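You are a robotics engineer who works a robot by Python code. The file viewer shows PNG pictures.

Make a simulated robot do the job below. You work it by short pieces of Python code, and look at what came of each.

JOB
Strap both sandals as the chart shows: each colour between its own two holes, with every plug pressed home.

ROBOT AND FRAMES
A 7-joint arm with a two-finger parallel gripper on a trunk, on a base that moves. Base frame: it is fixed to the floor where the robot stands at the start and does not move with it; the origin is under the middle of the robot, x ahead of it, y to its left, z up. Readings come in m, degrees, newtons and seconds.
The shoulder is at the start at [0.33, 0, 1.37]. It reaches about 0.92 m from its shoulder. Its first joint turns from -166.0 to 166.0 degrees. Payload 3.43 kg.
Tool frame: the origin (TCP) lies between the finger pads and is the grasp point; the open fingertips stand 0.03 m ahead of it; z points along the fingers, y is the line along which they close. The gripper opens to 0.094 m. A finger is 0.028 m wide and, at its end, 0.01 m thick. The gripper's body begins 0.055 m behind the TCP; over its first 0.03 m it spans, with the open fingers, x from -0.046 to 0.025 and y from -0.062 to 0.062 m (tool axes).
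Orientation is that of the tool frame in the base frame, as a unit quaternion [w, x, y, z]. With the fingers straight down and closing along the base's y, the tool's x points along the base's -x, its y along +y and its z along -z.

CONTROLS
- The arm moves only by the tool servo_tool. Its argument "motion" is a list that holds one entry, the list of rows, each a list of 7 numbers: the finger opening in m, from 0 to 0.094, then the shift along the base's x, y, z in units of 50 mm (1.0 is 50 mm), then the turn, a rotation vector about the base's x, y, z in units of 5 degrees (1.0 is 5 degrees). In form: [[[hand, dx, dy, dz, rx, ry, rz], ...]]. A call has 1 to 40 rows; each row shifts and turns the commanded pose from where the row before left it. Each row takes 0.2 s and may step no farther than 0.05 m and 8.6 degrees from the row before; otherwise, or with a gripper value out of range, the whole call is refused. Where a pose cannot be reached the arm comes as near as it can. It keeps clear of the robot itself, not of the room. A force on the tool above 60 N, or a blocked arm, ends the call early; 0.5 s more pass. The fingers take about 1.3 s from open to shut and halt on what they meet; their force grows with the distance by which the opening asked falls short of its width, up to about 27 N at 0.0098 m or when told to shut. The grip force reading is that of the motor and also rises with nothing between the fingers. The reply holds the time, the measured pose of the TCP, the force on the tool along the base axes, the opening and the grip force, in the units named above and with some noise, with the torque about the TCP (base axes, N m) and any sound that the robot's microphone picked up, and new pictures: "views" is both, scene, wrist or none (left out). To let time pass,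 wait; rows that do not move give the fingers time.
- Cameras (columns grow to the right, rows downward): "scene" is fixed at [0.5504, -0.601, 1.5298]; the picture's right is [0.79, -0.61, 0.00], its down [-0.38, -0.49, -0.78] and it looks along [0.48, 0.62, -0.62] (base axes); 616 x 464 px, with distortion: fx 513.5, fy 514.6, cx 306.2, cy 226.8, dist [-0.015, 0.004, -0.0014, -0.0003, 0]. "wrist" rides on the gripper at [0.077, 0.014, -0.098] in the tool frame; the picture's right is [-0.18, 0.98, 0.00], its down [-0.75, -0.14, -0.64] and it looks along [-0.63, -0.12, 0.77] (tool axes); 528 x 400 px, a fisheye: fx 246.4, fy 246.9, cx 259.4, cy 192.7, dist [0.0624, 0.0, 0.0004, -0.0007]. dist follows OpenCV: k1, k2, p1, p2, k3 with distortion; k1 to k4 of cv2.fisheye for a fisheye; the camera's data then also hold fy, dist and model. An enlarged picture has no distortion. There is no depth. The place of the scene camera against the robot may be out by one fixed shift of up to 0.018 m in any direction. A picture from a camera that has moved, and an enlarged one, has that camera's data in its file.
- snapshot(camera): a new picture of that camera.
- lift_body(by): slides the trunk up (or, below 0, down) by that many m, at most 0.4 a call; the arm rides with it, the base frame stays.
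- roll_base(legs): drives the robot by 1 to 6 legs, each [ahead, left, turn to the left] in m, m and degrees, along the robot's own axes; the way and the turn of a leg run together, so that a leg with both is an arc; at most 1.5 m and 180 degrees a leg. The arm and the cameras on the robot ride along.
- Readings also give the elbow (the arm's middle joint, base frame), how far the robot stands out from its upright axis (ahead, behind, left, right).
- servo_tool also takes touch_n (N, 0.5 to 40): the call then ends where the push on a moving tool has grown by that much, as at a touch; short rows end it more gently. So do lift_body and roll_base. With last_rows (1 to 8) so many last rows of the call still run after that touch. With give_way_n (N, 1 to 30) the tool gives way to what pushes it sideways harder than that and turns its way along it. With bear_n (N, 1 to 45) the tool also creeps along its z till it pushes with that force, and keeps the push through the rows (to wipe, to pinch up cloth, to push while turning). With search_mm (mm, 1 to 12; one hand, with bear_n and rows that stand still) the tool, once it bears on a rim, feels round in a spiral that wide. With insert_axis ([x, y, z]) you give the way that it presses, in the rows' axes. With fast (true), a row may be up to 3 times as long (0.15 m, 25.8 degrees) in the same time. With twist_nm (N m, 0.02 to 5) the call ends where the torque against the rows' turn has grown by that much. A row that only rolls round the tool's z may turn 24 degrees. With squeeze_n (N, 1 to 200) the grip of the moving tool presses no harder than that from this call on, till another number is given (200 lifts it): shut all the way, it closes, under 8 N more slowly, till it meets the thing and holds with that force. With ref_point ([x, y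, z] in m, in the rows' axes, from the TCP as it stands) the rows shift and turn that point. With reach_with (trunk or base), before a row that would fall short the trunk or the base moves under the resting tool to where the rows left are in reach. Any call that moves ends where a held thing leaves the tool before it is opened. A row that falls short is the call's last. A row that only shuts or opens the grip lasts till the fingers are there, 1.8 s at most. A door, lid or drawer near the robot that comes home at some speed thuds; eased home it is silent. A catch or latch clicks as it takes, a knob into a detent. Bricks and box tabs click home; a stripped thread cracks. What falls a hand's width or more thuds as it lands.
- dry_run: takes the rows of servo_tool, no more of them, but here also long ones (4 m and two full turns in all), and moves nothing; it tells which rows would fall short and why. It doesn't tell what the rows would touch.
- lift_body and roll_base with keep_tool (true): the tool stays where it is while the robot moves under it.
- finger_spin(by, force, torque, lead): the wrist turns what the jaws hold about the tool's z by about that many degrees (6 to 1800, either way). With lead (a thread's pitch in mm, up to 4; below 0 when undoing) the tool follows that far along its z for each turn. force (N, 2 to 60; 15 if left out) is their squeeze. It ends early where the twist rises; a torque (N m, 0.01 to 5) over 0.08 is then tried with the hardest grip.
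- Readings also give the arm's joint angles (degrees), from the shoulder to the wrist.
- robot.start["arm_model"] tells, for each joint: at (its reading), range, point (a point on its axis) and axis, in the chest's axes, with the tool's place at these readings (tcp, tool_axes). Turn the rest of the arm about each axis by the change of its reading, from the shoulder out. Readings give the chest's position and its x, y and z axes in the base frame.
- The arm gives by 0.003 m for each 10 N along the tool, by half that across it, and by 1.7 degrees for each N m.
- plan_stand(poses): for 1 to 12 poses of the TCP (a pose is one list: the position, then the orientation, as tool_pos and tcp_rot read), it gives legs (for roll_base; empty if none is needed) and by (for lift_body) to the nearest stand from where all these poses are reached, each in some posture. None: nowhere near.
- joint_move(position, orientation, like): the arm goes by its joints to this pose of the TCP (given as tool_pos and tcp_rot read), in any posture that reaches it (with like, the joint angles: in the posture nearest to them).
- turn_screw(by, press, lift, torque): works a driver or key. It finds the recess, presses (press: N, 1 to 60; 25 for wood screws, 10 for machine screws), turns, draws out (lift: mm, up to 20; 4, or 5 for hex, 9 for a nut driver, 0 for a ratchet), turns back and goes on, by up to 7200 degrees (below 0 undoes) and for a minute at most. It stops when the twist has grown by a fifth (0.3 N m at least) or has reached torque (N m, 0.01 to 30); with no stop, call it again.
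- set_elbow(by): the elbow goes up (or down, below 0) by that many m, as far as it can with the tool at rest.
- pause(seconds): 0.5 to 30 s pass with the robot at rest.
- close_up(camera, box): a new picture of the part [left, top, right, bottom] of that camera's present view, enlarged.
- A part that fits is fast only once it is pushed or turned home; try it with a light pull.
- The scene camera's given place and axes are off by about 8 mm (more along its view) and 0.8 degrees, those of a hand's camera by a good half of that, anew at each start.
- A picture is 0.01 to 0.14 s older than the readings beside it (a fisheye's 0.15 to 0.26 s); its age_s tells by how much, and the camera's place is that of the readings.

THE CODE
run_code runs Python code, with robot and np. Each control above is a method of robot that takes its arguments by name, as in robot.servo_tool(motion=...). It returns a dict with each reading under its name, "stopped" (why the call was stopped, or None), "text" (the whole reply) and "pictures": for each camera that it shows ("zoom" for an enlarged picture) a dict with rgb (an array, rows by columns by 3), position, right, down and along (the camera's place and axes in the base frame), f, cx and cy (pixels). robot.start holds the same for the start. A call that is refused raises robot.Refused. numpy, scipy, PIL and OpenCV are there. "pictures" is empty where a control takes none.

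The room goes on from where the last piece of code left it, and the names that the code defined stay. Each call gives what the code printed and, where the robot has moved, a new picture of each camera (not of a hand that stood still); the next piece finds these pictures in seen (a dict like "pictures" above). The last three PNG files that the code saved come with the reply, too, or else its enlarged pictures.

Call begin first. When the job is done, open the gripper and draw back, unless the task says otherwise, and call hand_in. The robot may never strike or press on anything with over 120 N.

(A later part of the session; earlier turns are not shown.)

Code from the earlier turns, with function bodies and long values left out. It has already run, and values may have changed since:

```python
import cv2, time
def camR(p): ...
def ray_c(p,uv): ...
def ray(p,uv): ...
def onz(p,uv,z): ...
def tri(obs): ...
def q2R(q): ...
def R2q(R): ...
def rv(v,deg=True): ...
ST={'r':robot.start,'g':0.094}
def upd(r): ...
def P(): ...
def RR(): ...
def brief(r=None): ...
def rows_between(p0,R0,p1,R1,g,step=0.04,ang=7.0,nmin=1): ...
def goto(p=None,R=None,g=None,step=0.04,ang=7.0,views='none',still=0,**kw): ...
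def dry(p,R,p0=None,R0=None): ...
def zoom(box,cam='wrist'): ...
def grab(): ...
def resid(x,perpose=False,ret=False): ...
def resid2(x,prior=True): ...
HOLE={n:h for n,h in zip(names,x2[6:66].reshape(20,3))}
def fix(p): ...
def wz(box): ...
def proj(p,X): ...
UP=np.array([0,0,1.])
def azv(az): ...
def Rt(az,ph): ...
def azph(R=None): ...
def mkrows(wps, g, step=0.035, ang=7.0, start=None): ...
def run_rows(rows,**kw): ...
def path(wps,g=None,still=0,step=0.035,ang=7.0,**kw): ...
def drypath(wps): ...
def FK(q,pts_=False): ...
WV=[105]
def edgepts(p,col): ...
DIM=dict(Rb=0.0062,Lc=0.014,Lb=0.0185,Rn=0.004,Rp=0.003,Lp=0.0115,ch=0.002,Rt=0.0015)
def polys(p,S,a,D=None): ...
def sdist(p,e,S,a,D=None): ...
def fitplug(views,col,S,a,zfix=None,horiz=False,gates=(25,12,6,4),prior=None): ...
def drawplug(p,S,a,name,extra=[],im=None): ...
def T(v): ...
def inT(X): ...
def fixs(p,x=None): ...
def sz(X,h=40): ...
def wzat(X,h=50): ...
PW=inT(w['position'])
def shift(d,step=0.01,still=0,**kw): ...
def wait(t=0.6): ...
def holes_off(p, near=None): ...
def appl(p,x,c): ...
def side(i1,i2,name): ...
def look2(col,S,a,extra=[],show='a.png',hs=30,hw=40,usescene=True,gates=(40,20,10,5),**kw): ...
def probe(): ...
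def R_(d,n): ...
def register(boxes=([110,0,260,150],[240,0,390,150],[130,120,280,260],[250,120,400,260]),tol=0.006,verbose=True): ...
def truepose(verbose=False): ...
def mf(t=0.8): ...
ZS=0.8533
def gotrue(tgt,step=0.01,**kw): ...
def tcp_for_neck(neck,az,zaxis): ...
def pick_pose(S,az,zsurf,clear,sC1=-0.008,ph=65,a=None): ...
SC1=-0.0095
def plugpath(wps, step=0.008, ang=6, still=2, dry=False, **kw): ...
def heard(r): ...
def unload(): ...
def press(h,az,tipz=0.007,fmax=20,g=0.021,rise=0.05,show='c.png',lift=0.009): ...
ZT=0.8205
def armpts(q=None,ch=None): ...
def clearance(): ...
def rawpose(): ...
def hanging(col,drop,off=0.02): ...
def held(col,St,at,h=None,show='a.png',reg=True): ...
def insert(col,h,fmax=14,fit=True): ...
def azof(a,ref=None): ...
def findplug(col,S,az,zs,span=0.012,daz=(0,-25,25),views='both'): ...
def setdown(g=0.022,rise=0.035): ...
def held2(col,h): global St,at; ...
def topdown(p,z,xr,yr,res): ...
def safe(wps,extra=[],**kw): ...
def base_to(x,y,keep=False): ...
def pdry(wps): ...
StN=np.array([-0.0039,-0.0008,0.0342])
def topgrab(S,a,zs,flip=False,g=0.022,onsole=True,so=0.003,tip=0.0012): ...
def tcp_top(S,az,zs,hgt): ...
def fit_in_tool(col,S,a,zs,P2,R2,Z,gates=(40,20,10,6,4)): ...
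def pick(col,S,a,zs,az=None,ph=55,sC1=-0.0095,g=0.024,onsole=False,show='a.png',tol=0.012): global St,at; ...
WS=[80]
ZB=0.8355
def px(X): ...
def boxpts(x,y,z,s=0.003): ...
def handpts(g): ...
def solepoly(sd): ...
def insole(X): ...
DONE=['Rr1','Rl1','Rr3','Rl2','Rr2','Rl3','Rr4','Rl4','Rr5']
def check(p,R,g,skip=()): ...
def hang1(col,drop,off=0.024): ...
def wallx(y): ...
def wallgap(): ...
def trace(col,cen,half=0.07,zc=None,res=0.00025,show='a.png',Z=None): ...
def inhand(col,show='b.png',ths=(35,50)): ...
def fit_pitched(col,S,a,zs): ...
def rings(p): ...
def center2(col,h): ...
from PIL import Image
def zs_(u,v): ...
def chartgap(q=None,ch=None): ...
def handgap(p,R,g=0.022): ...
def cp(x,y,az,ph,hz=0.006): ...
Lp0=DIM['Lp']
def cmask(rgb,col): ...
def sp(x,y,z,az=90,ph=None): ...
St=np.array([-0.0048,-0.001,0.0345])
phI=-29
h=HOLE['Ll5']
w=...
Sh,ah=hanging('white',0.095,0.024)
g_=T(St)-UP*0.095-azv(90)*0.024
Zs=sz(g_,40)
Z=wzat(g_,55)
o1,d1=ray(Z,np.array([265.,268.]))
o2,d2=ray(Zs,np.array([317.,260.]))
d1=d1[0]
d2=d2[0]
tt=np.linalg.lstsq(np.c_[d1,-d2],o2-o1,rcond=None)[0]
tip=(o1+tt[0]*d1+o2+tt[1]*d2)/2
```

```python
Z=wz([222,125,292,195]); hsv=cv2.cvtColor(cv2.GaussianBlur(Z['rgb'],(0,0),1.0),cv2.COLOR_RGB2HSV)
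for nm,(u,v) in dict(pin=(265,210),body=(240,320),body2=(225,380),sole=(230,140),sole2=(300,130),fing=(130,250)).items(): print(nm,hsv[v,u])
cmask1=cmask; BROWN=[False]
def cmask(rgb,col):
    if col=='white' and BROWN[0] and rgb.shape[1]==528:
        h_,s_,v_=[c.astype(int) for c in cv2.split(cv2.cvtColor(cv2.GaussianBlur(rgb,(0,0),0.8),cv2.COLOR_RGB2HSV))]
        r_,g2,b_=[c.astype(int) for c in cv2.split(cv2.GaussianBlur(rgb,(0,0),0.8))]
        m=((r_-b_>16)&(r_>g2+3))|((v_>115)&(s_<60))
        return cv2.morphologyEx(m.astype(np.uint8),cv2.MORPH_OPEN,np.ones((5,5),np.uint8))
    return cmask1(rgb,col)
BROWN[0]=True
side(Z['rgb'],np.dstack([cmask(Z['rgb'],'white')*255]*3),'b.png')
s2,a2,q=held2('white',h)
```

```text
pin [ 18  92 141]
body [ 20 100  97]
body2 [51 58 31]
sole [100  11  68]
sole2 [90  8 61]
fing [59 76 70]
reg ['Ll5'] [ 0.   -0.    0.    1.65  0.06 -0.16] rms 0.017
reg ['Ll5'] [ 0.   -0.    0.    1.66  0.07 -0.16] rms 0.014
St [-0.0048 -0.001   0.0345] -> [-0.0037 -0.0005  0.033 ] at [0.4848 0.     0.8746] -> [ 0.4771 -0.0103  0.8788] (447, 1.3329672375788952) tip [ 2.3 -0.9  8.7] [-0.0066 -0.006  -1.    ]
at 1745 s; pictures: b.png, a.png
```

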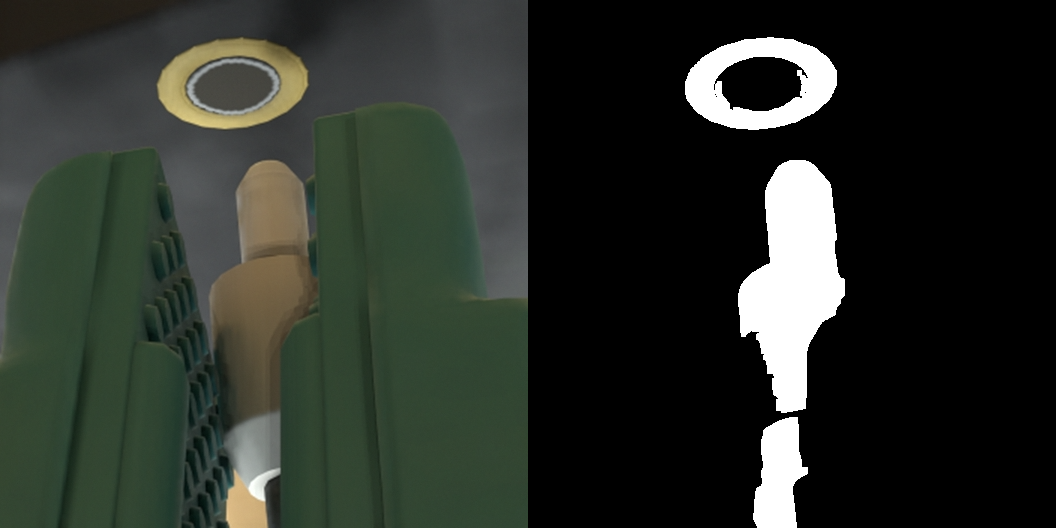

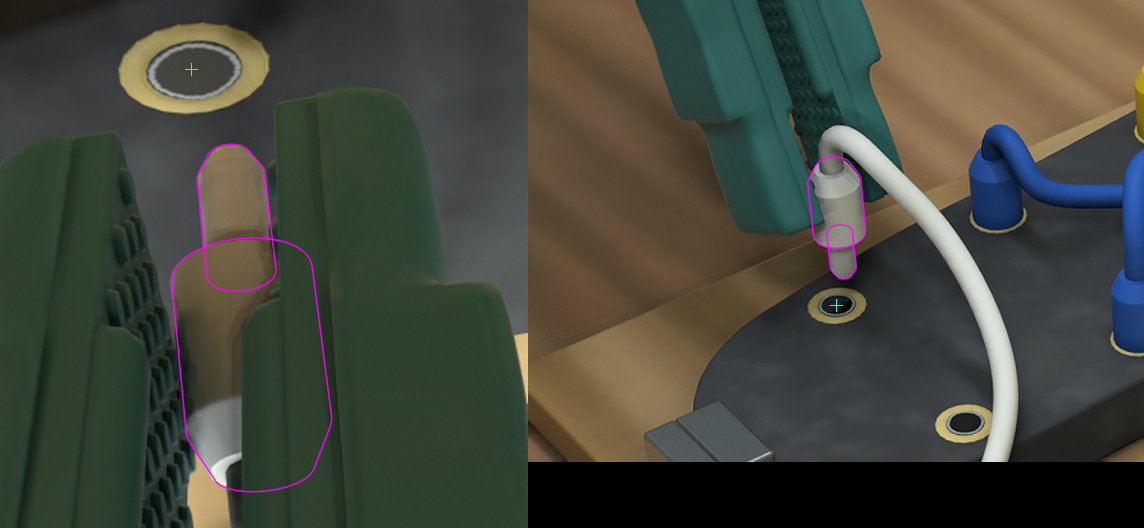

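```python
St=np.array([-0.0037,-0.0006,0.033]); at=np.array([0.477,-0.005,0.879]); at/=np.linalg.norm(at); BROWN[0]=False
check(h+[0,0,0.005]-Rt(90,phI)@St,Rt(90,phI),0.011)
hd=insert('white',h,fit=False,fmax=6.5)
press(h,90,tipz=0.011,fmax=16.5,rise=0.07); brief()
```

```text
fingers: sole 1 plug 21 Ll4 | body: sole 999 plug 71 Ll4 | box: sole 114 plug 91 Ll4 | wrist: sole 999 plug 126 Ll4 | cam: sole 999 plug 131 Ll4
tip [ 2.3 -0.9  8.7] rings 1
tip [-0.8  1.9  3.2] rings 1
tip [-0.2 -1.4  3. ] rings 1
tip [-0.6  0.1  3.7] rings 1
insert (F,depth) [(1.2, 1.8), (2.9, 2.9), (3.2, 3.9), (6.6, 7.3)] [] F [-4.92 -1.05  6.58]
!! heard: snap
press w 0.0105 (F,travel) [(6.5, -0.0), (9.7, 0.2), (9.4, 2.6), (12.2, 4.3), (16.8, 4.4)] ['heard: snap'] tips at 6.3
t 1774.1 pos [0.9498, 0.1372, 0.9601] q [0.002, 0.708, 0.706, 0.001] F [0.3, 0.4, -0.6] w 0.0205 gf 0.0 J [-97.9, 70.5, 111.0, 115.4, -63.1, -80.4, 67.5] stop None
at 1774 s; pictures: scene, wrist, a.png, b.png, c.png
```

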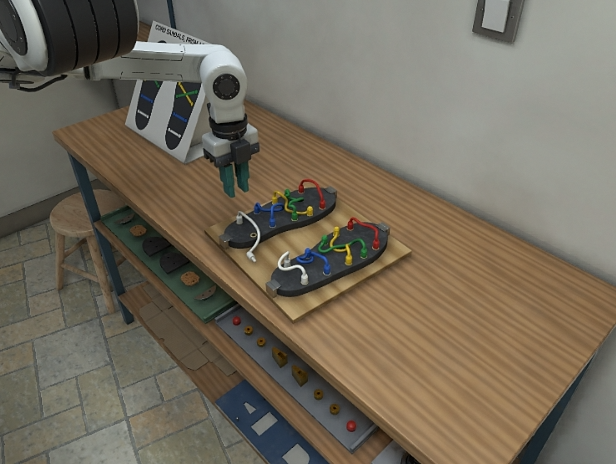

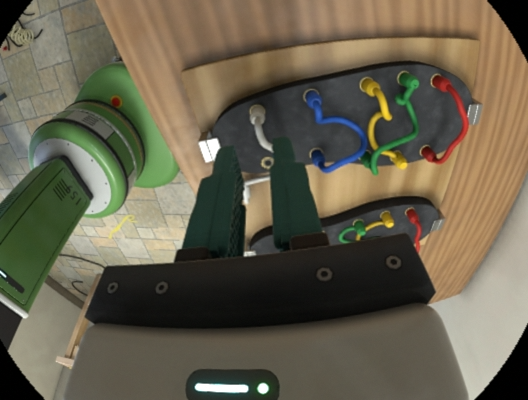

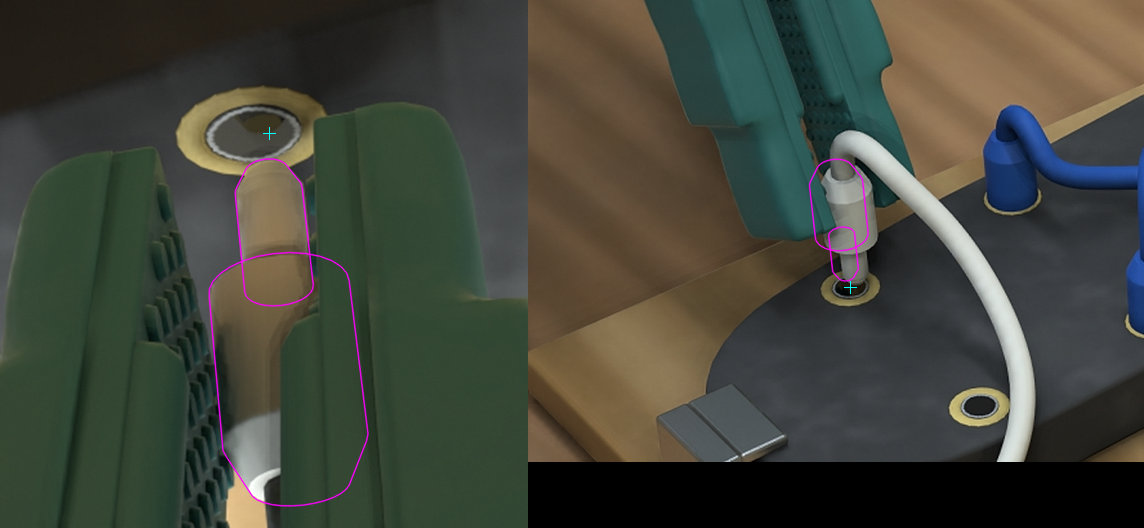

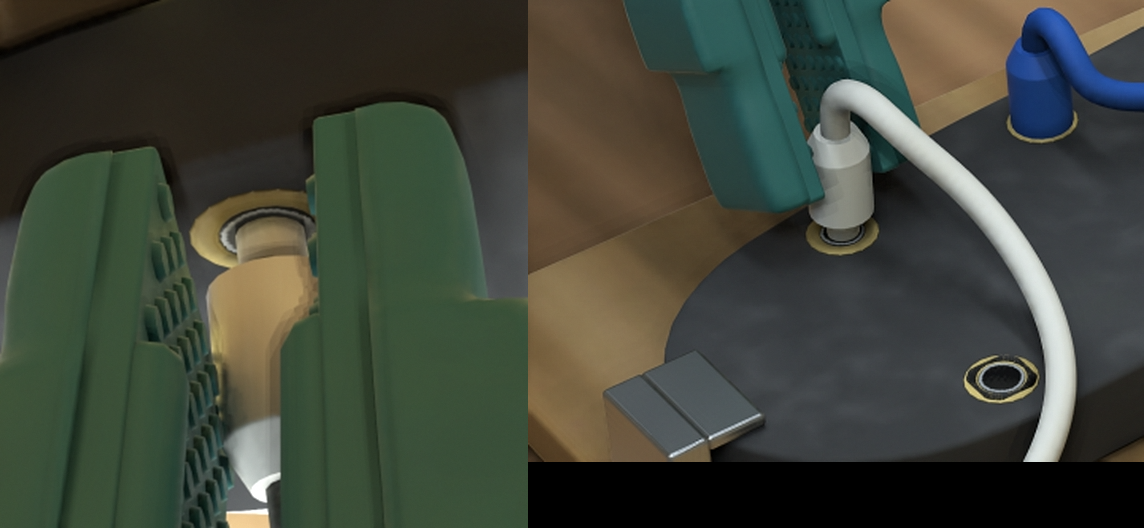

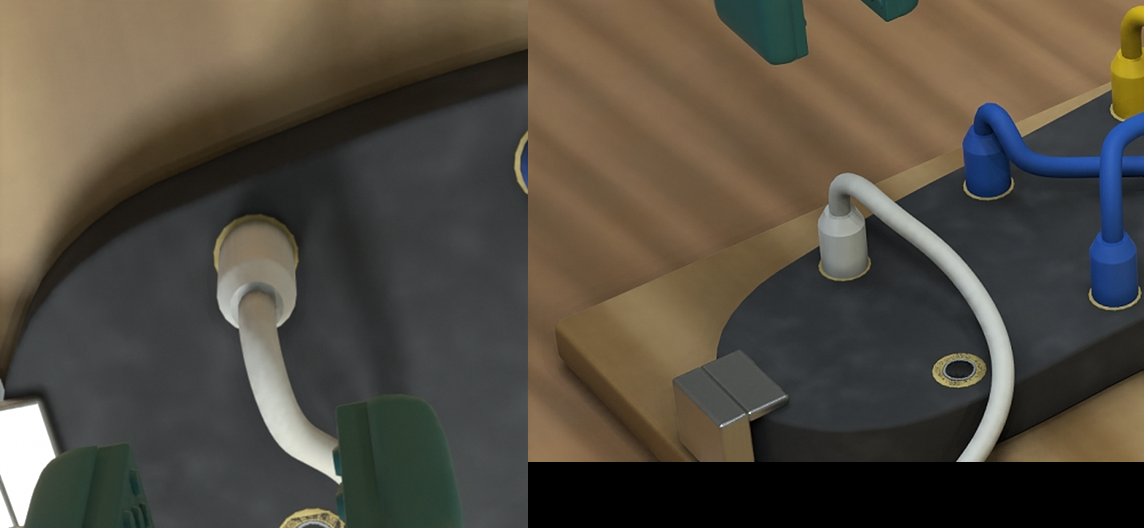

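```python
DONE.append('Ll5')
safe([(np.array([0.95,0.08,0.97]),170,0),(np.array([0.935,0.055,0.935]),245,0)],g=0.04,still=2,step=0.02); wait(0.5); brief(); print(chartgap())
WS[0]=50; WV[0]=100
x,c=register(verbose=True); Z=appl(wzat(np.array([0.93,0.05,ZB]),65),x,c)
_=trace('white',[0.93,0.06],half=0.05,zc=ZB+0.006,Z=Z,res=0.0002,show='b.png')
SB,aB=findplug('white',[0.922,0.03,ZB],265,ZB)
```

```text
12 every row is in reach
t 1779.7 pos [0.9338, 0.0533, 0.9358] q [0.001, -0.536, 0.844, -0.002] F [1.2, -0.1, -0.3] w 0.0397 gf 0.1 J [-108.0, 43.8, 108.8, 123.7, -42.2, -102.2, -82.5] stop None
[0.698 0.523 0.451 0.449 0.457 0.43 ]
reg ['Lr5'] [-0.01 -0.01 -0.    1.69 -1.7  -0.1 ] rms 0.012
plug [0.9183 0.0386 0.8415] 264.3 (542, 0.7057053745478966)
at 1780 s; pictures: scene, wrist, b.png, a.png
```

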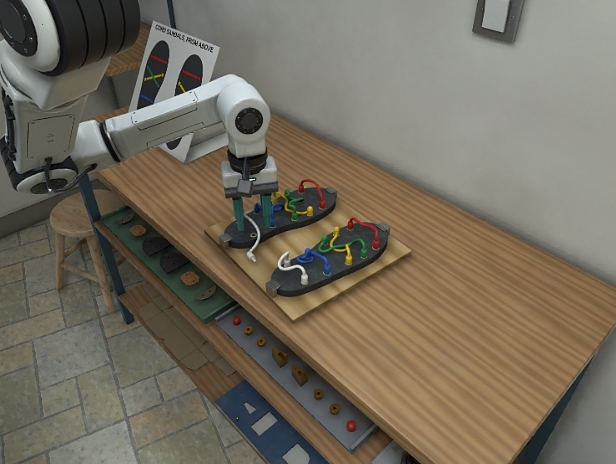

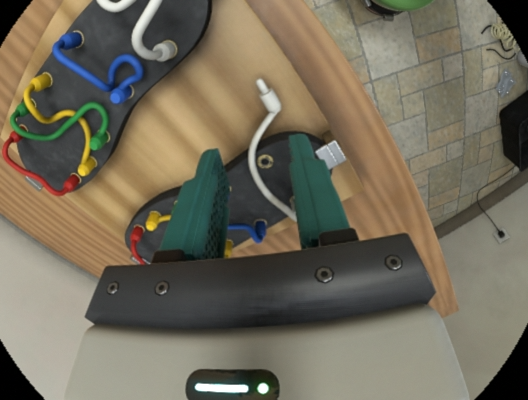

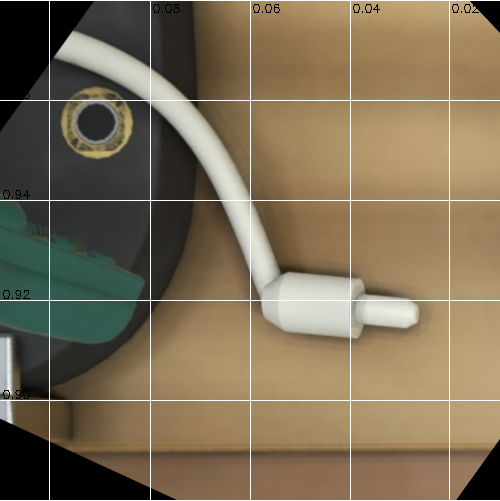

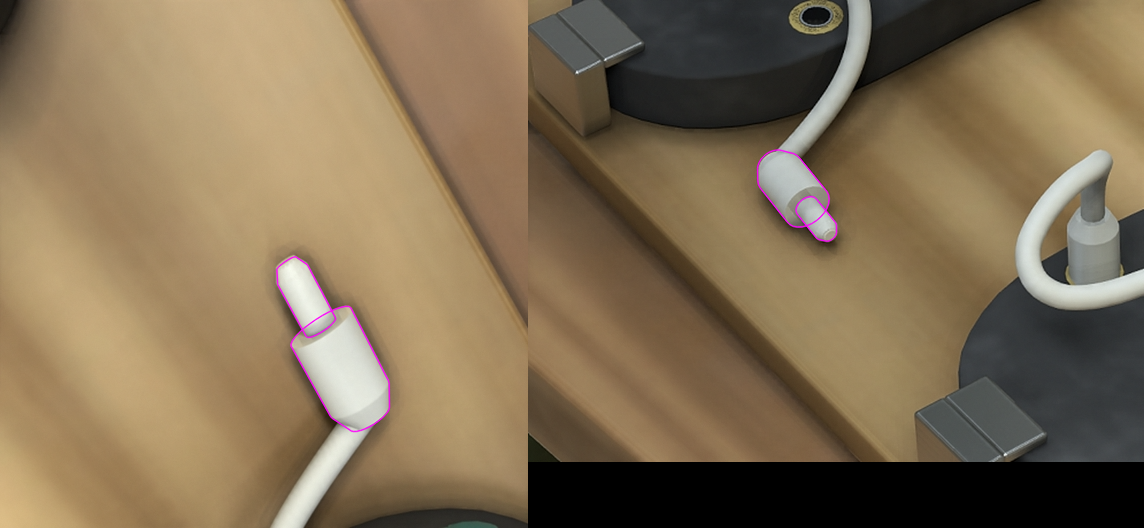

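```python
Sk=np.array([0.9245,0.028,ZB+0.006]); azk=231
pB=pick_pose(Sk,azk,ZB,0.0,SC1,49); check(pB,Rt(azk,49),0.024)
r=upd(robot.set_elbow(by=0.08))
topgrab(SB,aB,ZB,g=0.022)
off=(P()-tcp_top(SB,azof(aB),ZB,0))*[1,1,0]
n0=SB-aB*0.018; n1=Sk-azv(azk)*0.018; out=[(P()+[0,0,0.003],azof(aB),0)]
for t_ in (0.25,0.5,0.75,1.0):
    a_=azof(aB)+(azk-azof(aB))*t_; out.append((tcp_top(n0+(n1-n0)*t_+azv(a_)*0.018,a_,ZB,0.003)+off,a_,0))
path(out,step=0.004,ang=5,still=1); setdown(g=0.022,rise=0.05); ST['g']=0.04; run_rows(R_([0,0,0],3)); wait(1.0)
SB,aB=findplug('white',Sk,azk,ZB)
```

```text
fingers: sole 10 plug 23 Lr4 | body: sole 29 plug 12 Lr4 | box: sole 24 plug 10 Lr4 | wrist: sole 54 plug 36 Ll4 | cam: sole 127 plug 115 Ll5
top grip 0.0105
STOPPED stopped in row 5: the force on the tool changed by as much as was asked; the commanded pose now lies on the row's line, as far along as the tool got
plug [0.9259 0.0267 0.8415] 227.8 (577, 1.208299666104677)
at 1798 s; pictures: scene, wrist, a.png
```

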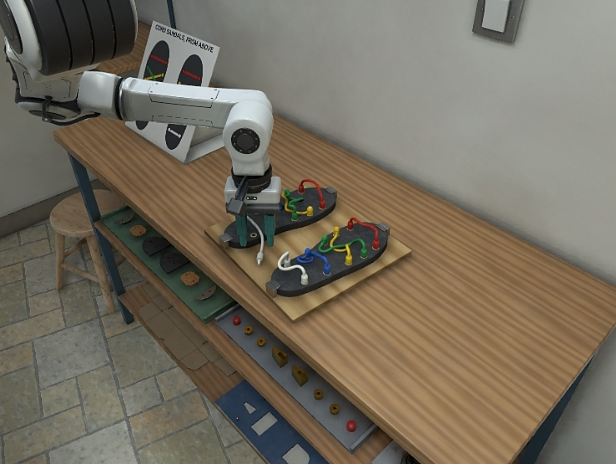

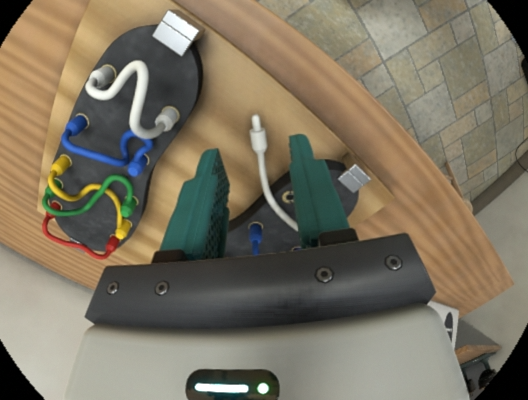

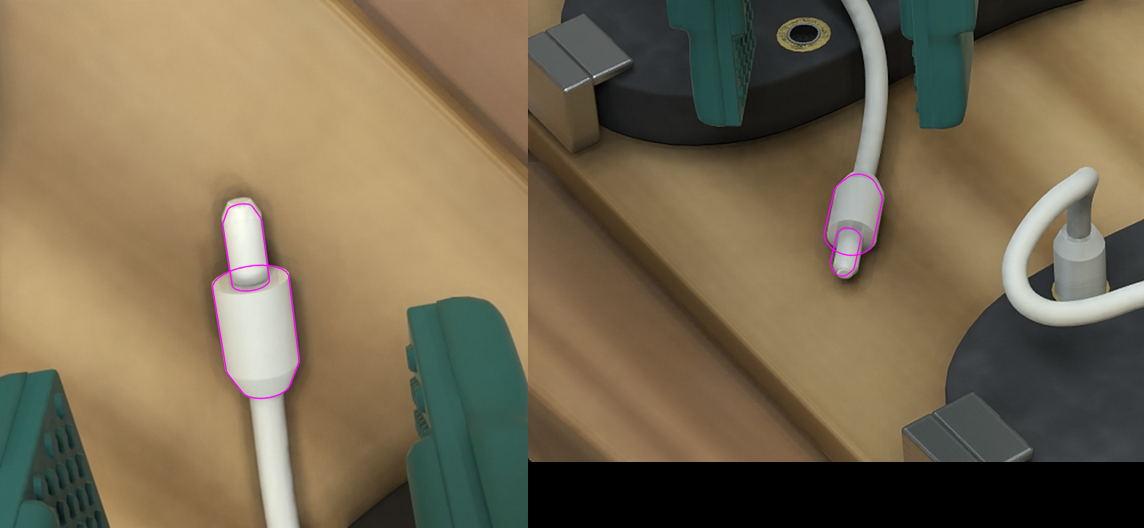

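```python
x,c=register(verbose=True); Z=appl(wzat(SB,45),x,c); Zs=sz(SB,22)
S1,a1,q,_=fitplug([Z,Zs],'white',SB,aB,gates=(25,12,6,4)); print(S1,S1[2]-ZB,azof(a1),np.degrees(np.arcsin(a1[2])),q)
side(drawplug(Z,S1,a1,None),drawplug(Zs,S1,a1,None),'a.png')
h=HOLE['Lr5']; az=228
for ph_ in (49,45): pB=pick_pose(SB,az,ZB,0.0,SC1,ph_,aB); check(pB,Rt(az,ph_),0.024)
for azi in (255,240,225): check(h+[0,0,0.005]-Rt(azi,-42)@StN,Rt(azi,-42),0.011)
path([(P()+[0,0,0.05],az,0)],still=1)
base_to(0.32,0.02,keep=True)
d=drypath([(pB+[0,0,.08],az,20),(pB+[0,0,.05],az,46),(pB,az,46),(pB+[0,0,.05],az,46),(h+[-0.01,-0.02,0.05]-Rt(235,0)@StN,235,0),(h+[0,0,0.022]-Rt(240,-42)@StN,240,-42),(h-Rt(240,-42)@StN,240,-42)]); print(chartgap())
```

```text
reg: no rings
[0.9262 0.0269 0.8394] 0.003874432091015678 228.1448666960009 -8.967650527512504 (723, 1.0758209328836417)
fingers: sole 11 plug 24 Lr4 | body: sole 29 plug 12 Lr4 | box: sole 24 plug 9 Lr4 | wrist: sole 54 plug 36 Ll4 | cam: sole 127 plug 116 Ll5
fingers: sole 15 plug 29 Lr4 | body: sole 34 plug 18 Lr4 | box: sole 30 plug 13 Lr4 | wrist: sole 63 plug 45 Ll4 | cam: sole 130 plug 122 Ll5
fingers: sole 0 plug 26 Lr4 | body: sole 65 plug 38 Rl4 | box: sole 999 plug 94 Rl5 | wrist: sole 83 plug 66 Rl5 | cam: sole 28 plug 42 Rr5
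fingers: sole -4 plug 27 Lr4 | body: sole 56 plug 36 Rl5 | box: sole 999 plug 93 Rl5 | wrist: sole 83 plug 71 Rl5 | cam: sole 999 plug 72 Rl5
fingers: sole -4 plug 29 Lr4 | body: sole 67 plug 37 Rl5 | box: sole 999 plug 96 Rl5 | wrist: sole 127 plug 87 Rl5 | cam: sole 999 plug 102 Rl5
base [0.3208, 0.0166, 0.8] None
t 1801.2 pos [0.9232, 0.0248, 0.9674] q [0.0, -0.406, 0.914, -0.002] F [1.4, 0.8, -0.1] w 0.0396 gf 0.0 J [-76.2, 56.7, 109.0, 126.6, -52.6, -96.2, -101.2] stop None
15 every row is in reach
[0.636 0.399 0.374 0.374 0.496 0.467]
at 1801 s; pictures: scene, wrist, a.png
```

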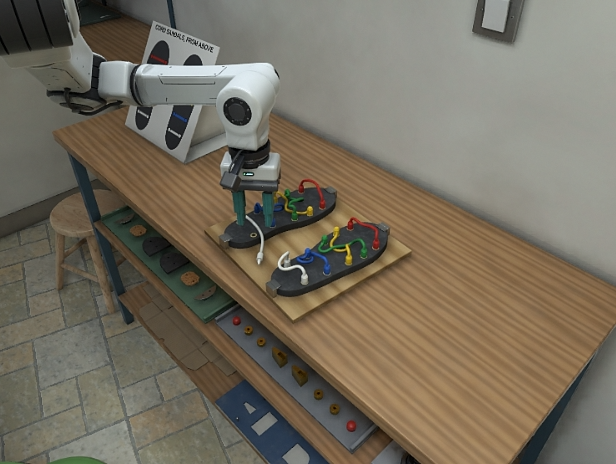

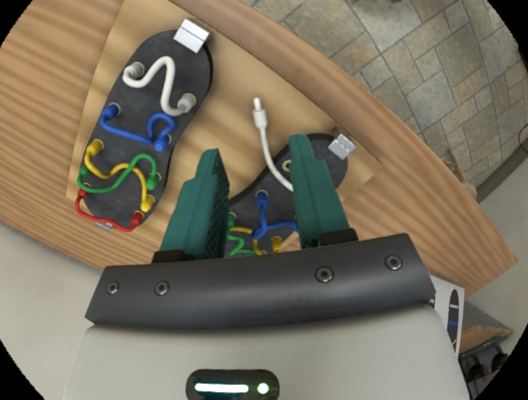

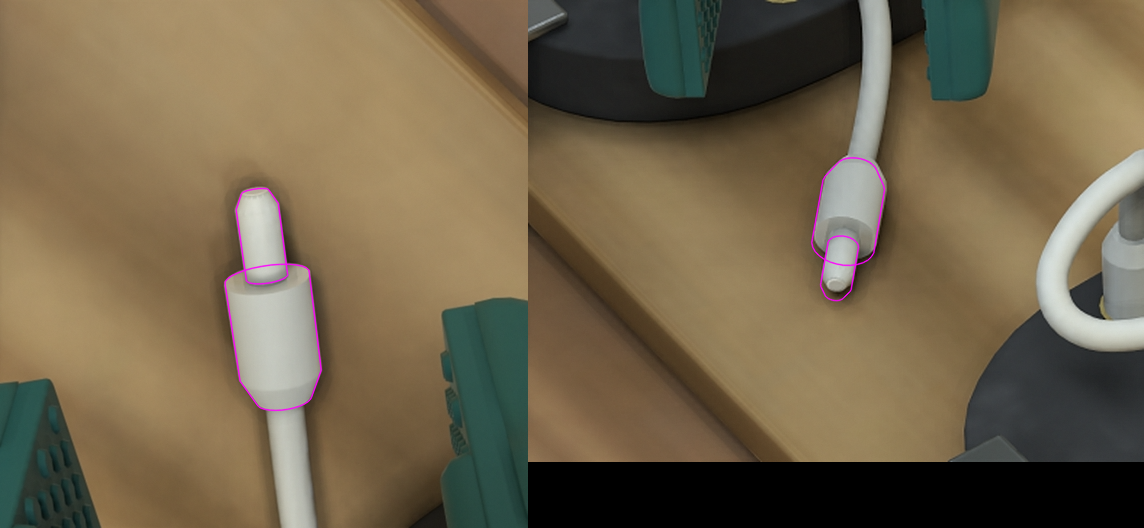

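```python
php=47; pB=pick_pose(SB,az,ZB,0.0,-0.011,php,aB)
safe([(pB+[0,0,.08],az,20),(pB+[0,0,.05],az,php)],[(pB,az,php)],g=0.024,still=1); print(chartgap()); brief()
WS[0]=62; WV[0]=80; DIM['Lp']=0.011
try: pick('white',SB,aB,ZB,az=az,ph=php,sC1=-0.011)
finally: DIM['Lp']=Lp0
plugpath([(T(St)+[0.002,0.003,0.022],az,php)],step=0.005); wait(0.5); inhand('white',ths=(32,42))
```

```text
5 every row is in reach
[0.638 0.41  0.32  0.308 0.334 0.369]
t 1803.6 pos [0.944, 0.0453, 0.9153] q [-0.363, -0.373, 0.839, -0.16] F [-0.6, 0.3, -0.7] w 0.0234 gf 0.0 J [-77.2, 47.4, 104.1, 85.2, -89.6, -97.3, -63.6] stop None
hover fit [0.9262 0.0272 0.8403] moved [ 0.3  0.5 -1.2] 227.2 (643, 1.5800476016355378)
STOPPED stopped in row 11: the force on the tool changed by as much as was asked; the commanded pose now lies on the row's line, as far along as the tool got
touch True C1 height -2.6 s(C1) -12.0 lateral 2.1 yaw -0.2 (531, 1.5677283362520278)
STOPPED stopped in row 5: the force on the tool changed by as much as was asked; the commanded pose now lies on the row's line, as far along as the tool got
touch True C1 height -0.4 s(C1) -10.5 lateral -2.1 yaw -0.7 (524, 1.688242533355582)
STOPPED stopped in row 4: the force on the tool changed by as much as was asked; the commanded pose now lies on the row's line, as far along as the tool got
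touch True C1 height 0.5 s(C1) -10.7 lateral -0.6 yaw -0.9 (601, 2.0988099912177325)
grip 0.0107 [-0.0025 -0.0008  0.0338] [0.6905 0.     0.7234]
in hand [-0.0038 -0.0006  0.0344] 44.3 (495, 1.9464887651356297)
in hand [-0.0038 -0.0006  0.0344] 44.3 (495, 1.946481502101227)
at 1822 s; pictures: scene, wrist, a.png, b.png
```

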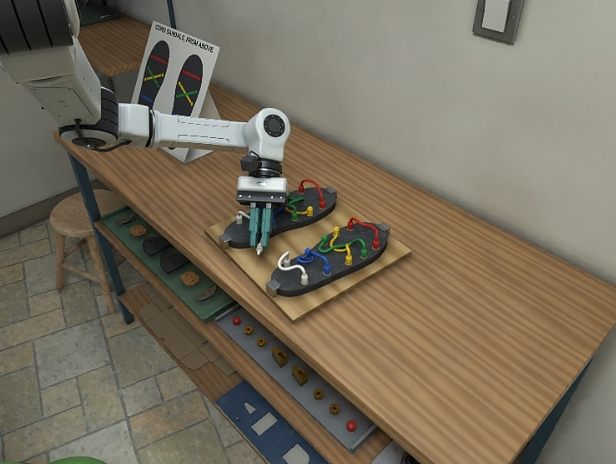

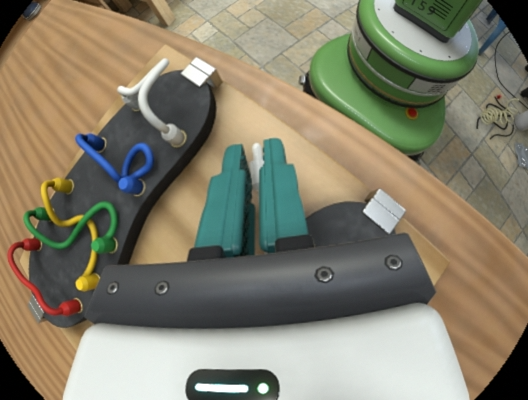

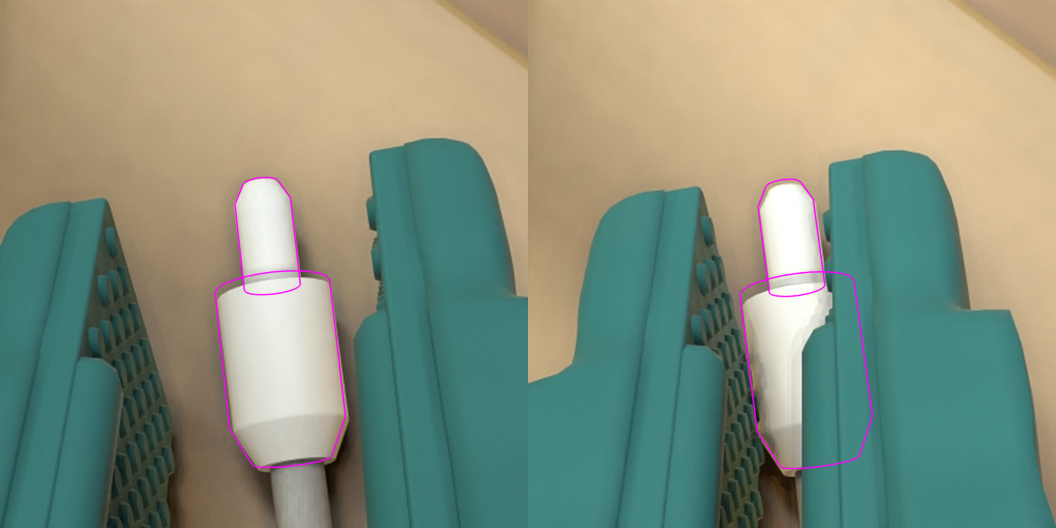

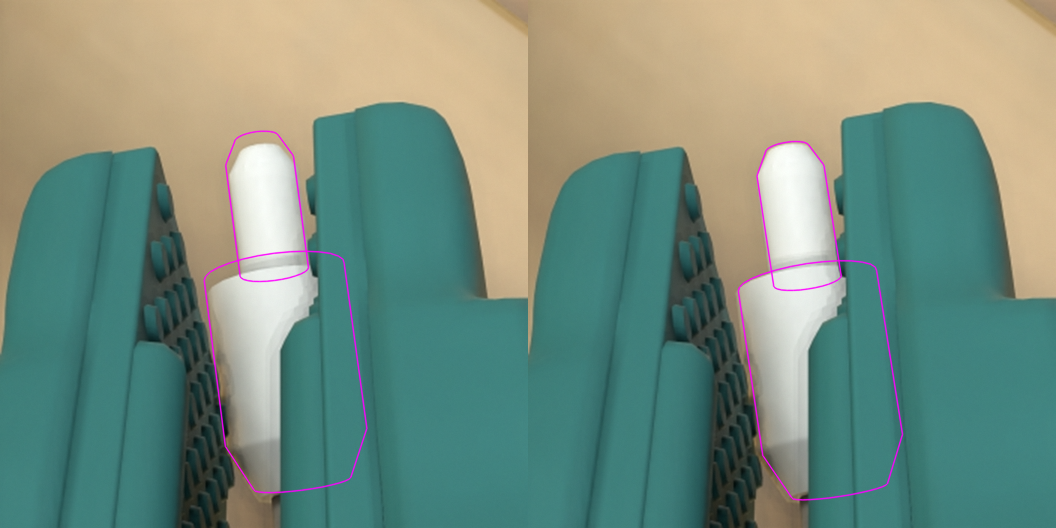

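```python
St=np.array([-0.0034,-0.0006,0.0338]); at=np.array([np.sin(np.radians(43.5)),0,np.cos(np.radians(43.5))]); phI=-43
plugpath([(np.array([0.936,0.045,ZS+0.03]),232,20)],step=0.005); wait(0.5)
s2,a2,q=held2('white',h)
for azi in (262,255,245,230):
    for z_ in (0.005,): print(azi,end=' '); check(h+[0,0,z_]-Rt(azi,phI)@St,Rt(azi,phI),0.011); print('  cam at',(h+[0,0,z_]-Rt(azi,phI)@St+Rt(azi,phI)@PW).round(3))
```

```text
reg: no rings
reg: no rings
St [-0.0034 -0.0006  0.0338] -> [-0.0044 -0.0009  0.0351] at [0.6884 0.     0.7254] -> [ 0.7123 -0.0004  0.7019] (623, 1.6454819461710852) tip [-19.8 -48.1  22.9] [-0.5621 -0.7179 -0.4108]
262 fingers: sole 0 plug 26 Lr4 | body: sole 68 plug 39 Rl4 | box: sole 999 plug 95 Rl5 | wrist: sole 81 plug 63 Rl5 | cam: sole 25 plug 23 Rr5
  cam at [ 0.915 -0.059  0.898]
255 fingers: sole -1 plug 26 Lr4 | body: sole 61 plug 37 Rl4 | box: sole 999 plug 93 Rl5 | wrist: sole 81 plug 64 Rl5 | cam: sole 25 plug 42 Rr5
  cam at [ 0.898 -0.054  0.898]
245 fingers: sole -3 plug 26 Lr4 | body: sole 54 plug 36 Rl5 | box: sole 999 plug 91 Rl5 | wrist: sole 81 plug 66 Rl5 | cam: sole 56 plug 61 Rl5
  cam at [ 0.875 -0.042  0.898]
230 fingers: sole -4 plug 28 Lr4 | body: sole 57 plug 33 Rl5 | box: sole 999 plug 93 Rl5 | wrist: sole 97 plug 79 Rl5 | cam: sole 999 plug 91 Rl5
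  cam at [ 0.845 -0.018  0.898]
at 1824 s; pictures: scene, wrist, a.png
```

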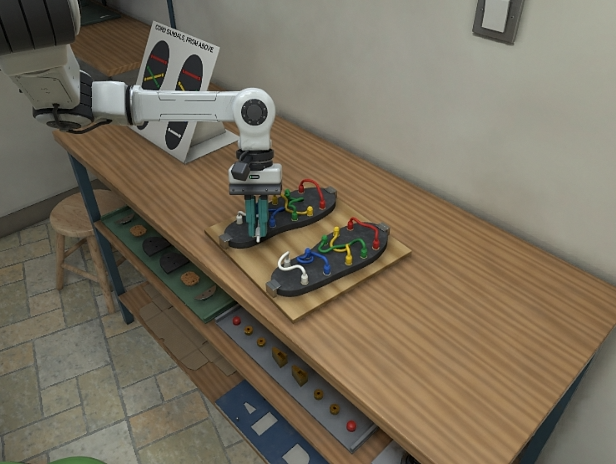

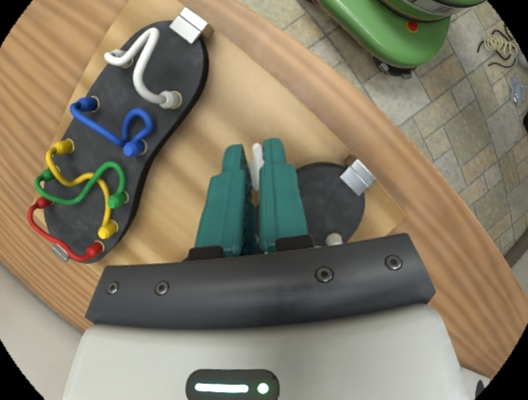

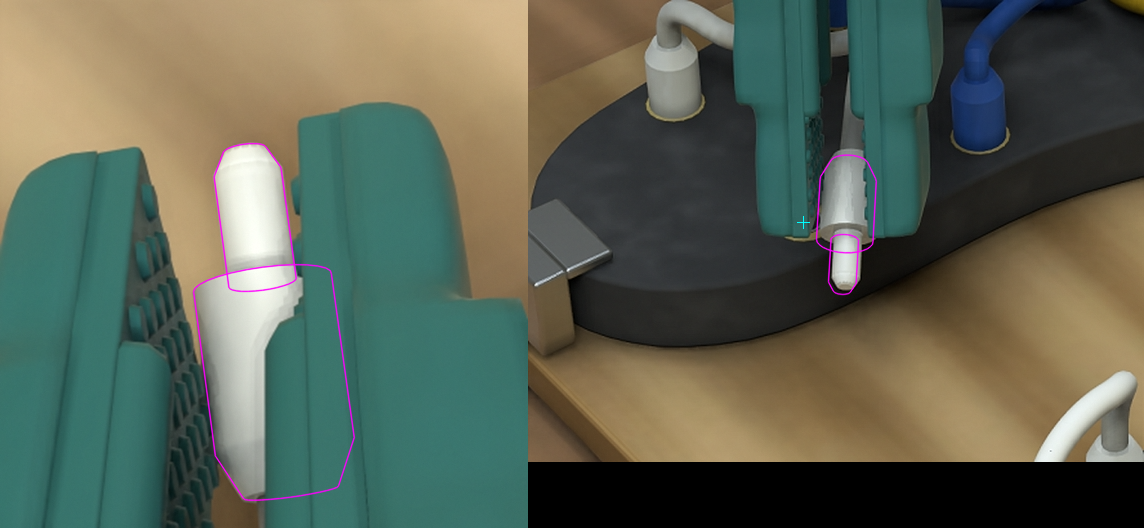

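```python
St=np.array([-0.0035,-0.0007,0.034]); at=np.array([np.sin(np.radians(44)),0,np.cos(np.radians(44))]); phI=-44
w=[(h+[-0.008,-0.025,0.045],245,-20),(h+[0,-0.005,0.04],256,phI),(h+[0,0,0.022],256,phI)]
pdry(w+[(h,256,phI)]); plugpath(w,step=0.005); wait(0.5); brief(); print(chartgap())
P2,R2,Z=truepose(True); side(drawplug(Z,P2+R2@St,R2@at,None,[h]),sz(h+[0,-0.06,0.02],55)['rgb'],'a.png')
```

```text
8 every row is in reach
t 1828.3 pos [0.9437, 0.0603, 0.8989] q [0.294, -0.571, 0.73, 0.233] F [-0.3, -0.9, -0.4] w 0.0107 gf 27.1 J [-42.9, 63.5, 124.8, 111.3, -35.1, -113.0, -158.1] stop None
[0.621 0.365 0.365 0.399 0.528 0.419]
reg ['Lr5'] [ 0.   -0.   -0.    0.88  0.19  1.04] rms 0.03
at 1828 s; pictures: scene, wrist, a.png
```

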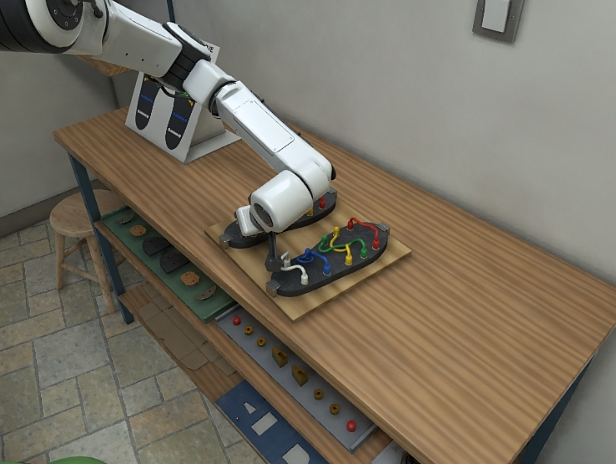

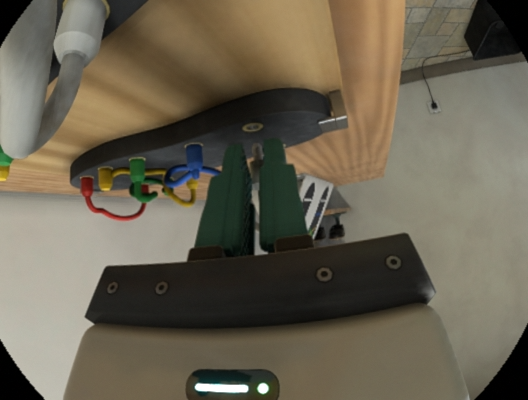

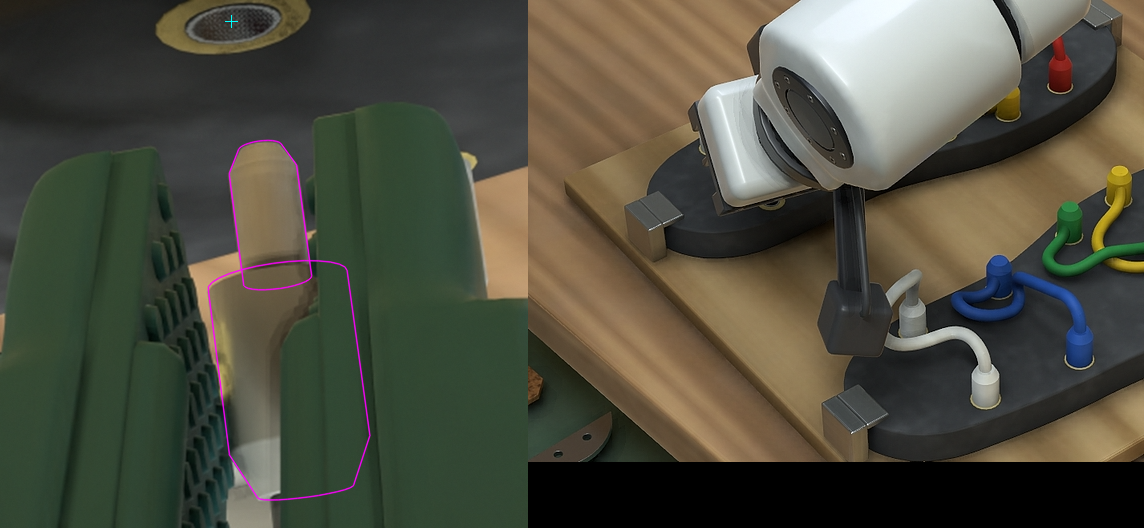

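```python
plugpath([(T(St),253,phI)],step=0.004); wait(0.5)
hd=insert('white',h,fit=False,fmax=6.5); brief()
```

```text
tip [-0.6 -0.3 11.8] rings 1
tip [-0.3 -0.4  3.3] rings 1
insert (F,depth) [(1.3, 3.0), (3.8, 4.4), (6.4, 5.3), (11.1, 4.7)] [] F [-0.53 -0.62 11.1 ]
t 1836.0 pos [0.9423, 0.0609, 0.8818] q [0.302, -0.551, 0.745, 0.223] F [-0.2, 0.0, 10.2] w 0.0107 gf 27.3 J [-41.8, 63.2, 127.5, 110.1, -32.8, -110.4, -157.6] stop None
at 1836 s; pictures: scene, wrist, a.png, b.png
```

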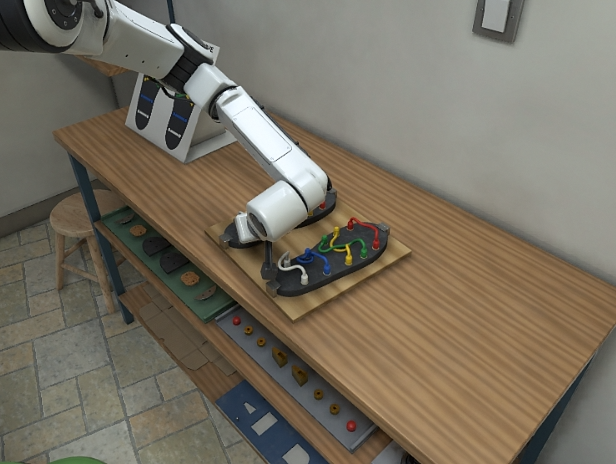

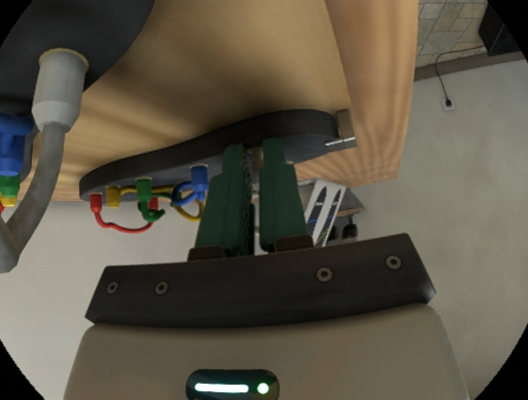

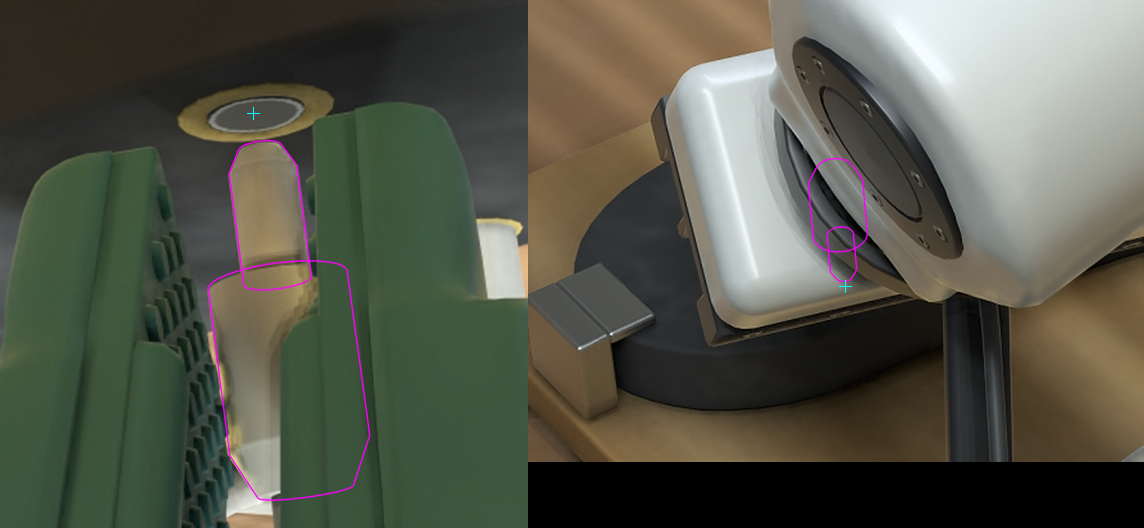

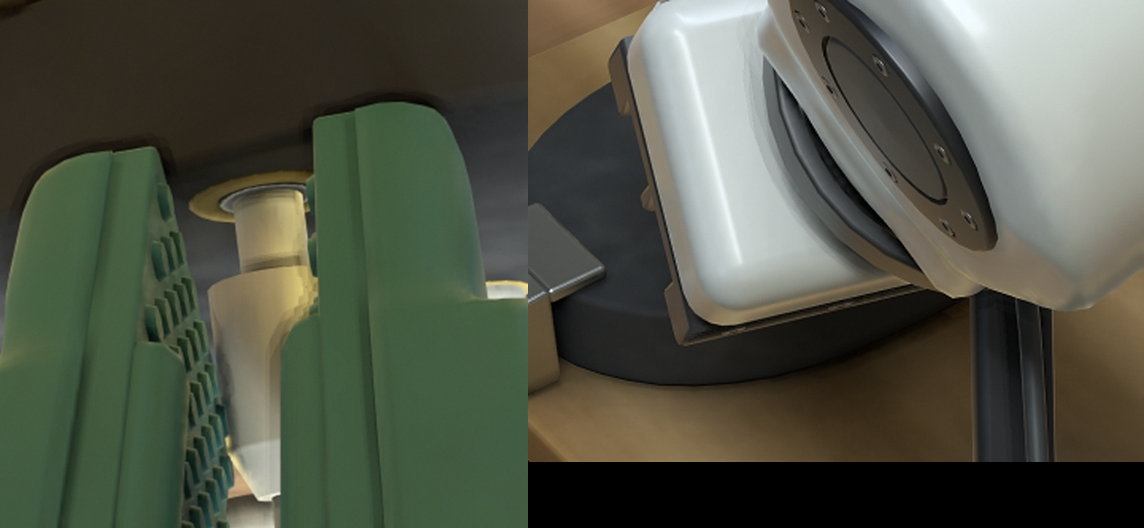

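```python
unload(); ST['g']=0.017; run_rows(R_([0,0,0],3)); wait(0.7)
P2,R2,Z=truepose(); Image.fromarray(drawplug(Z,h+[0,0,0.007],-UP,None,[h])).save('a.png'); brief()
```

```text
t 1839.7 pos [0.9437, 0.0609, 0.8831] q [0.304, -0.552, 0.744, 0.222] F [-0.4, -0.1, -0.4] w 0.0168 gf 0.1 J [-42.1, 63.3, 127.5, 110.5, -32.6, -110.3, -157.8] stop None
at 1840 s; pictures: scene, wrist, a.png
```

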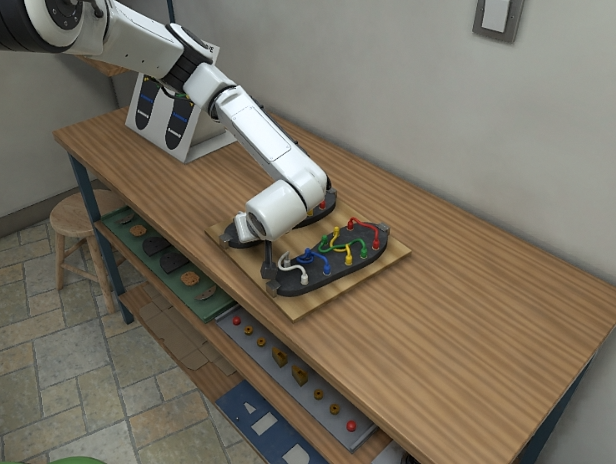

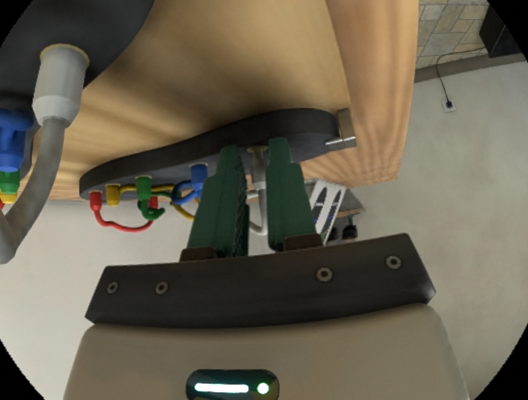

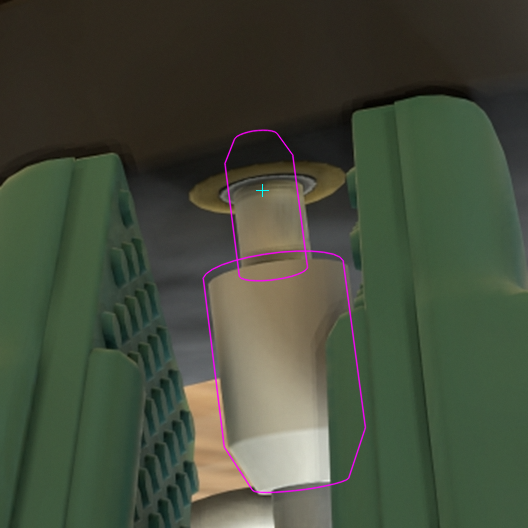

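```python
press(h,255,tipz=0.012,fmax=16.5,rise=0.07); brief()
```

```text
!! heard: snap
press w 0.0105 (F,travel) [(2.5, 1.4), (5.5, 2.4), (8.0, 3.5), (10.8, 5.2), (9.5, 7.8), (12.2, 9.0), (16.6, 8.4)] ['heard: snap'] tips at 4.1
t 1861.6 pos [0.9516, 0.0844, 0.9578] q [-0.004, -0.609, 0.793, 0.002] F [-0.6, -0.6, 0.4] w 0.0207 gf 0.0 J [-71.7, 76.2, 117.1, 118.1, -64.6, -74.1, -127.5] stop None
at 1862 s; pictures: scene, wrist, c.png
```

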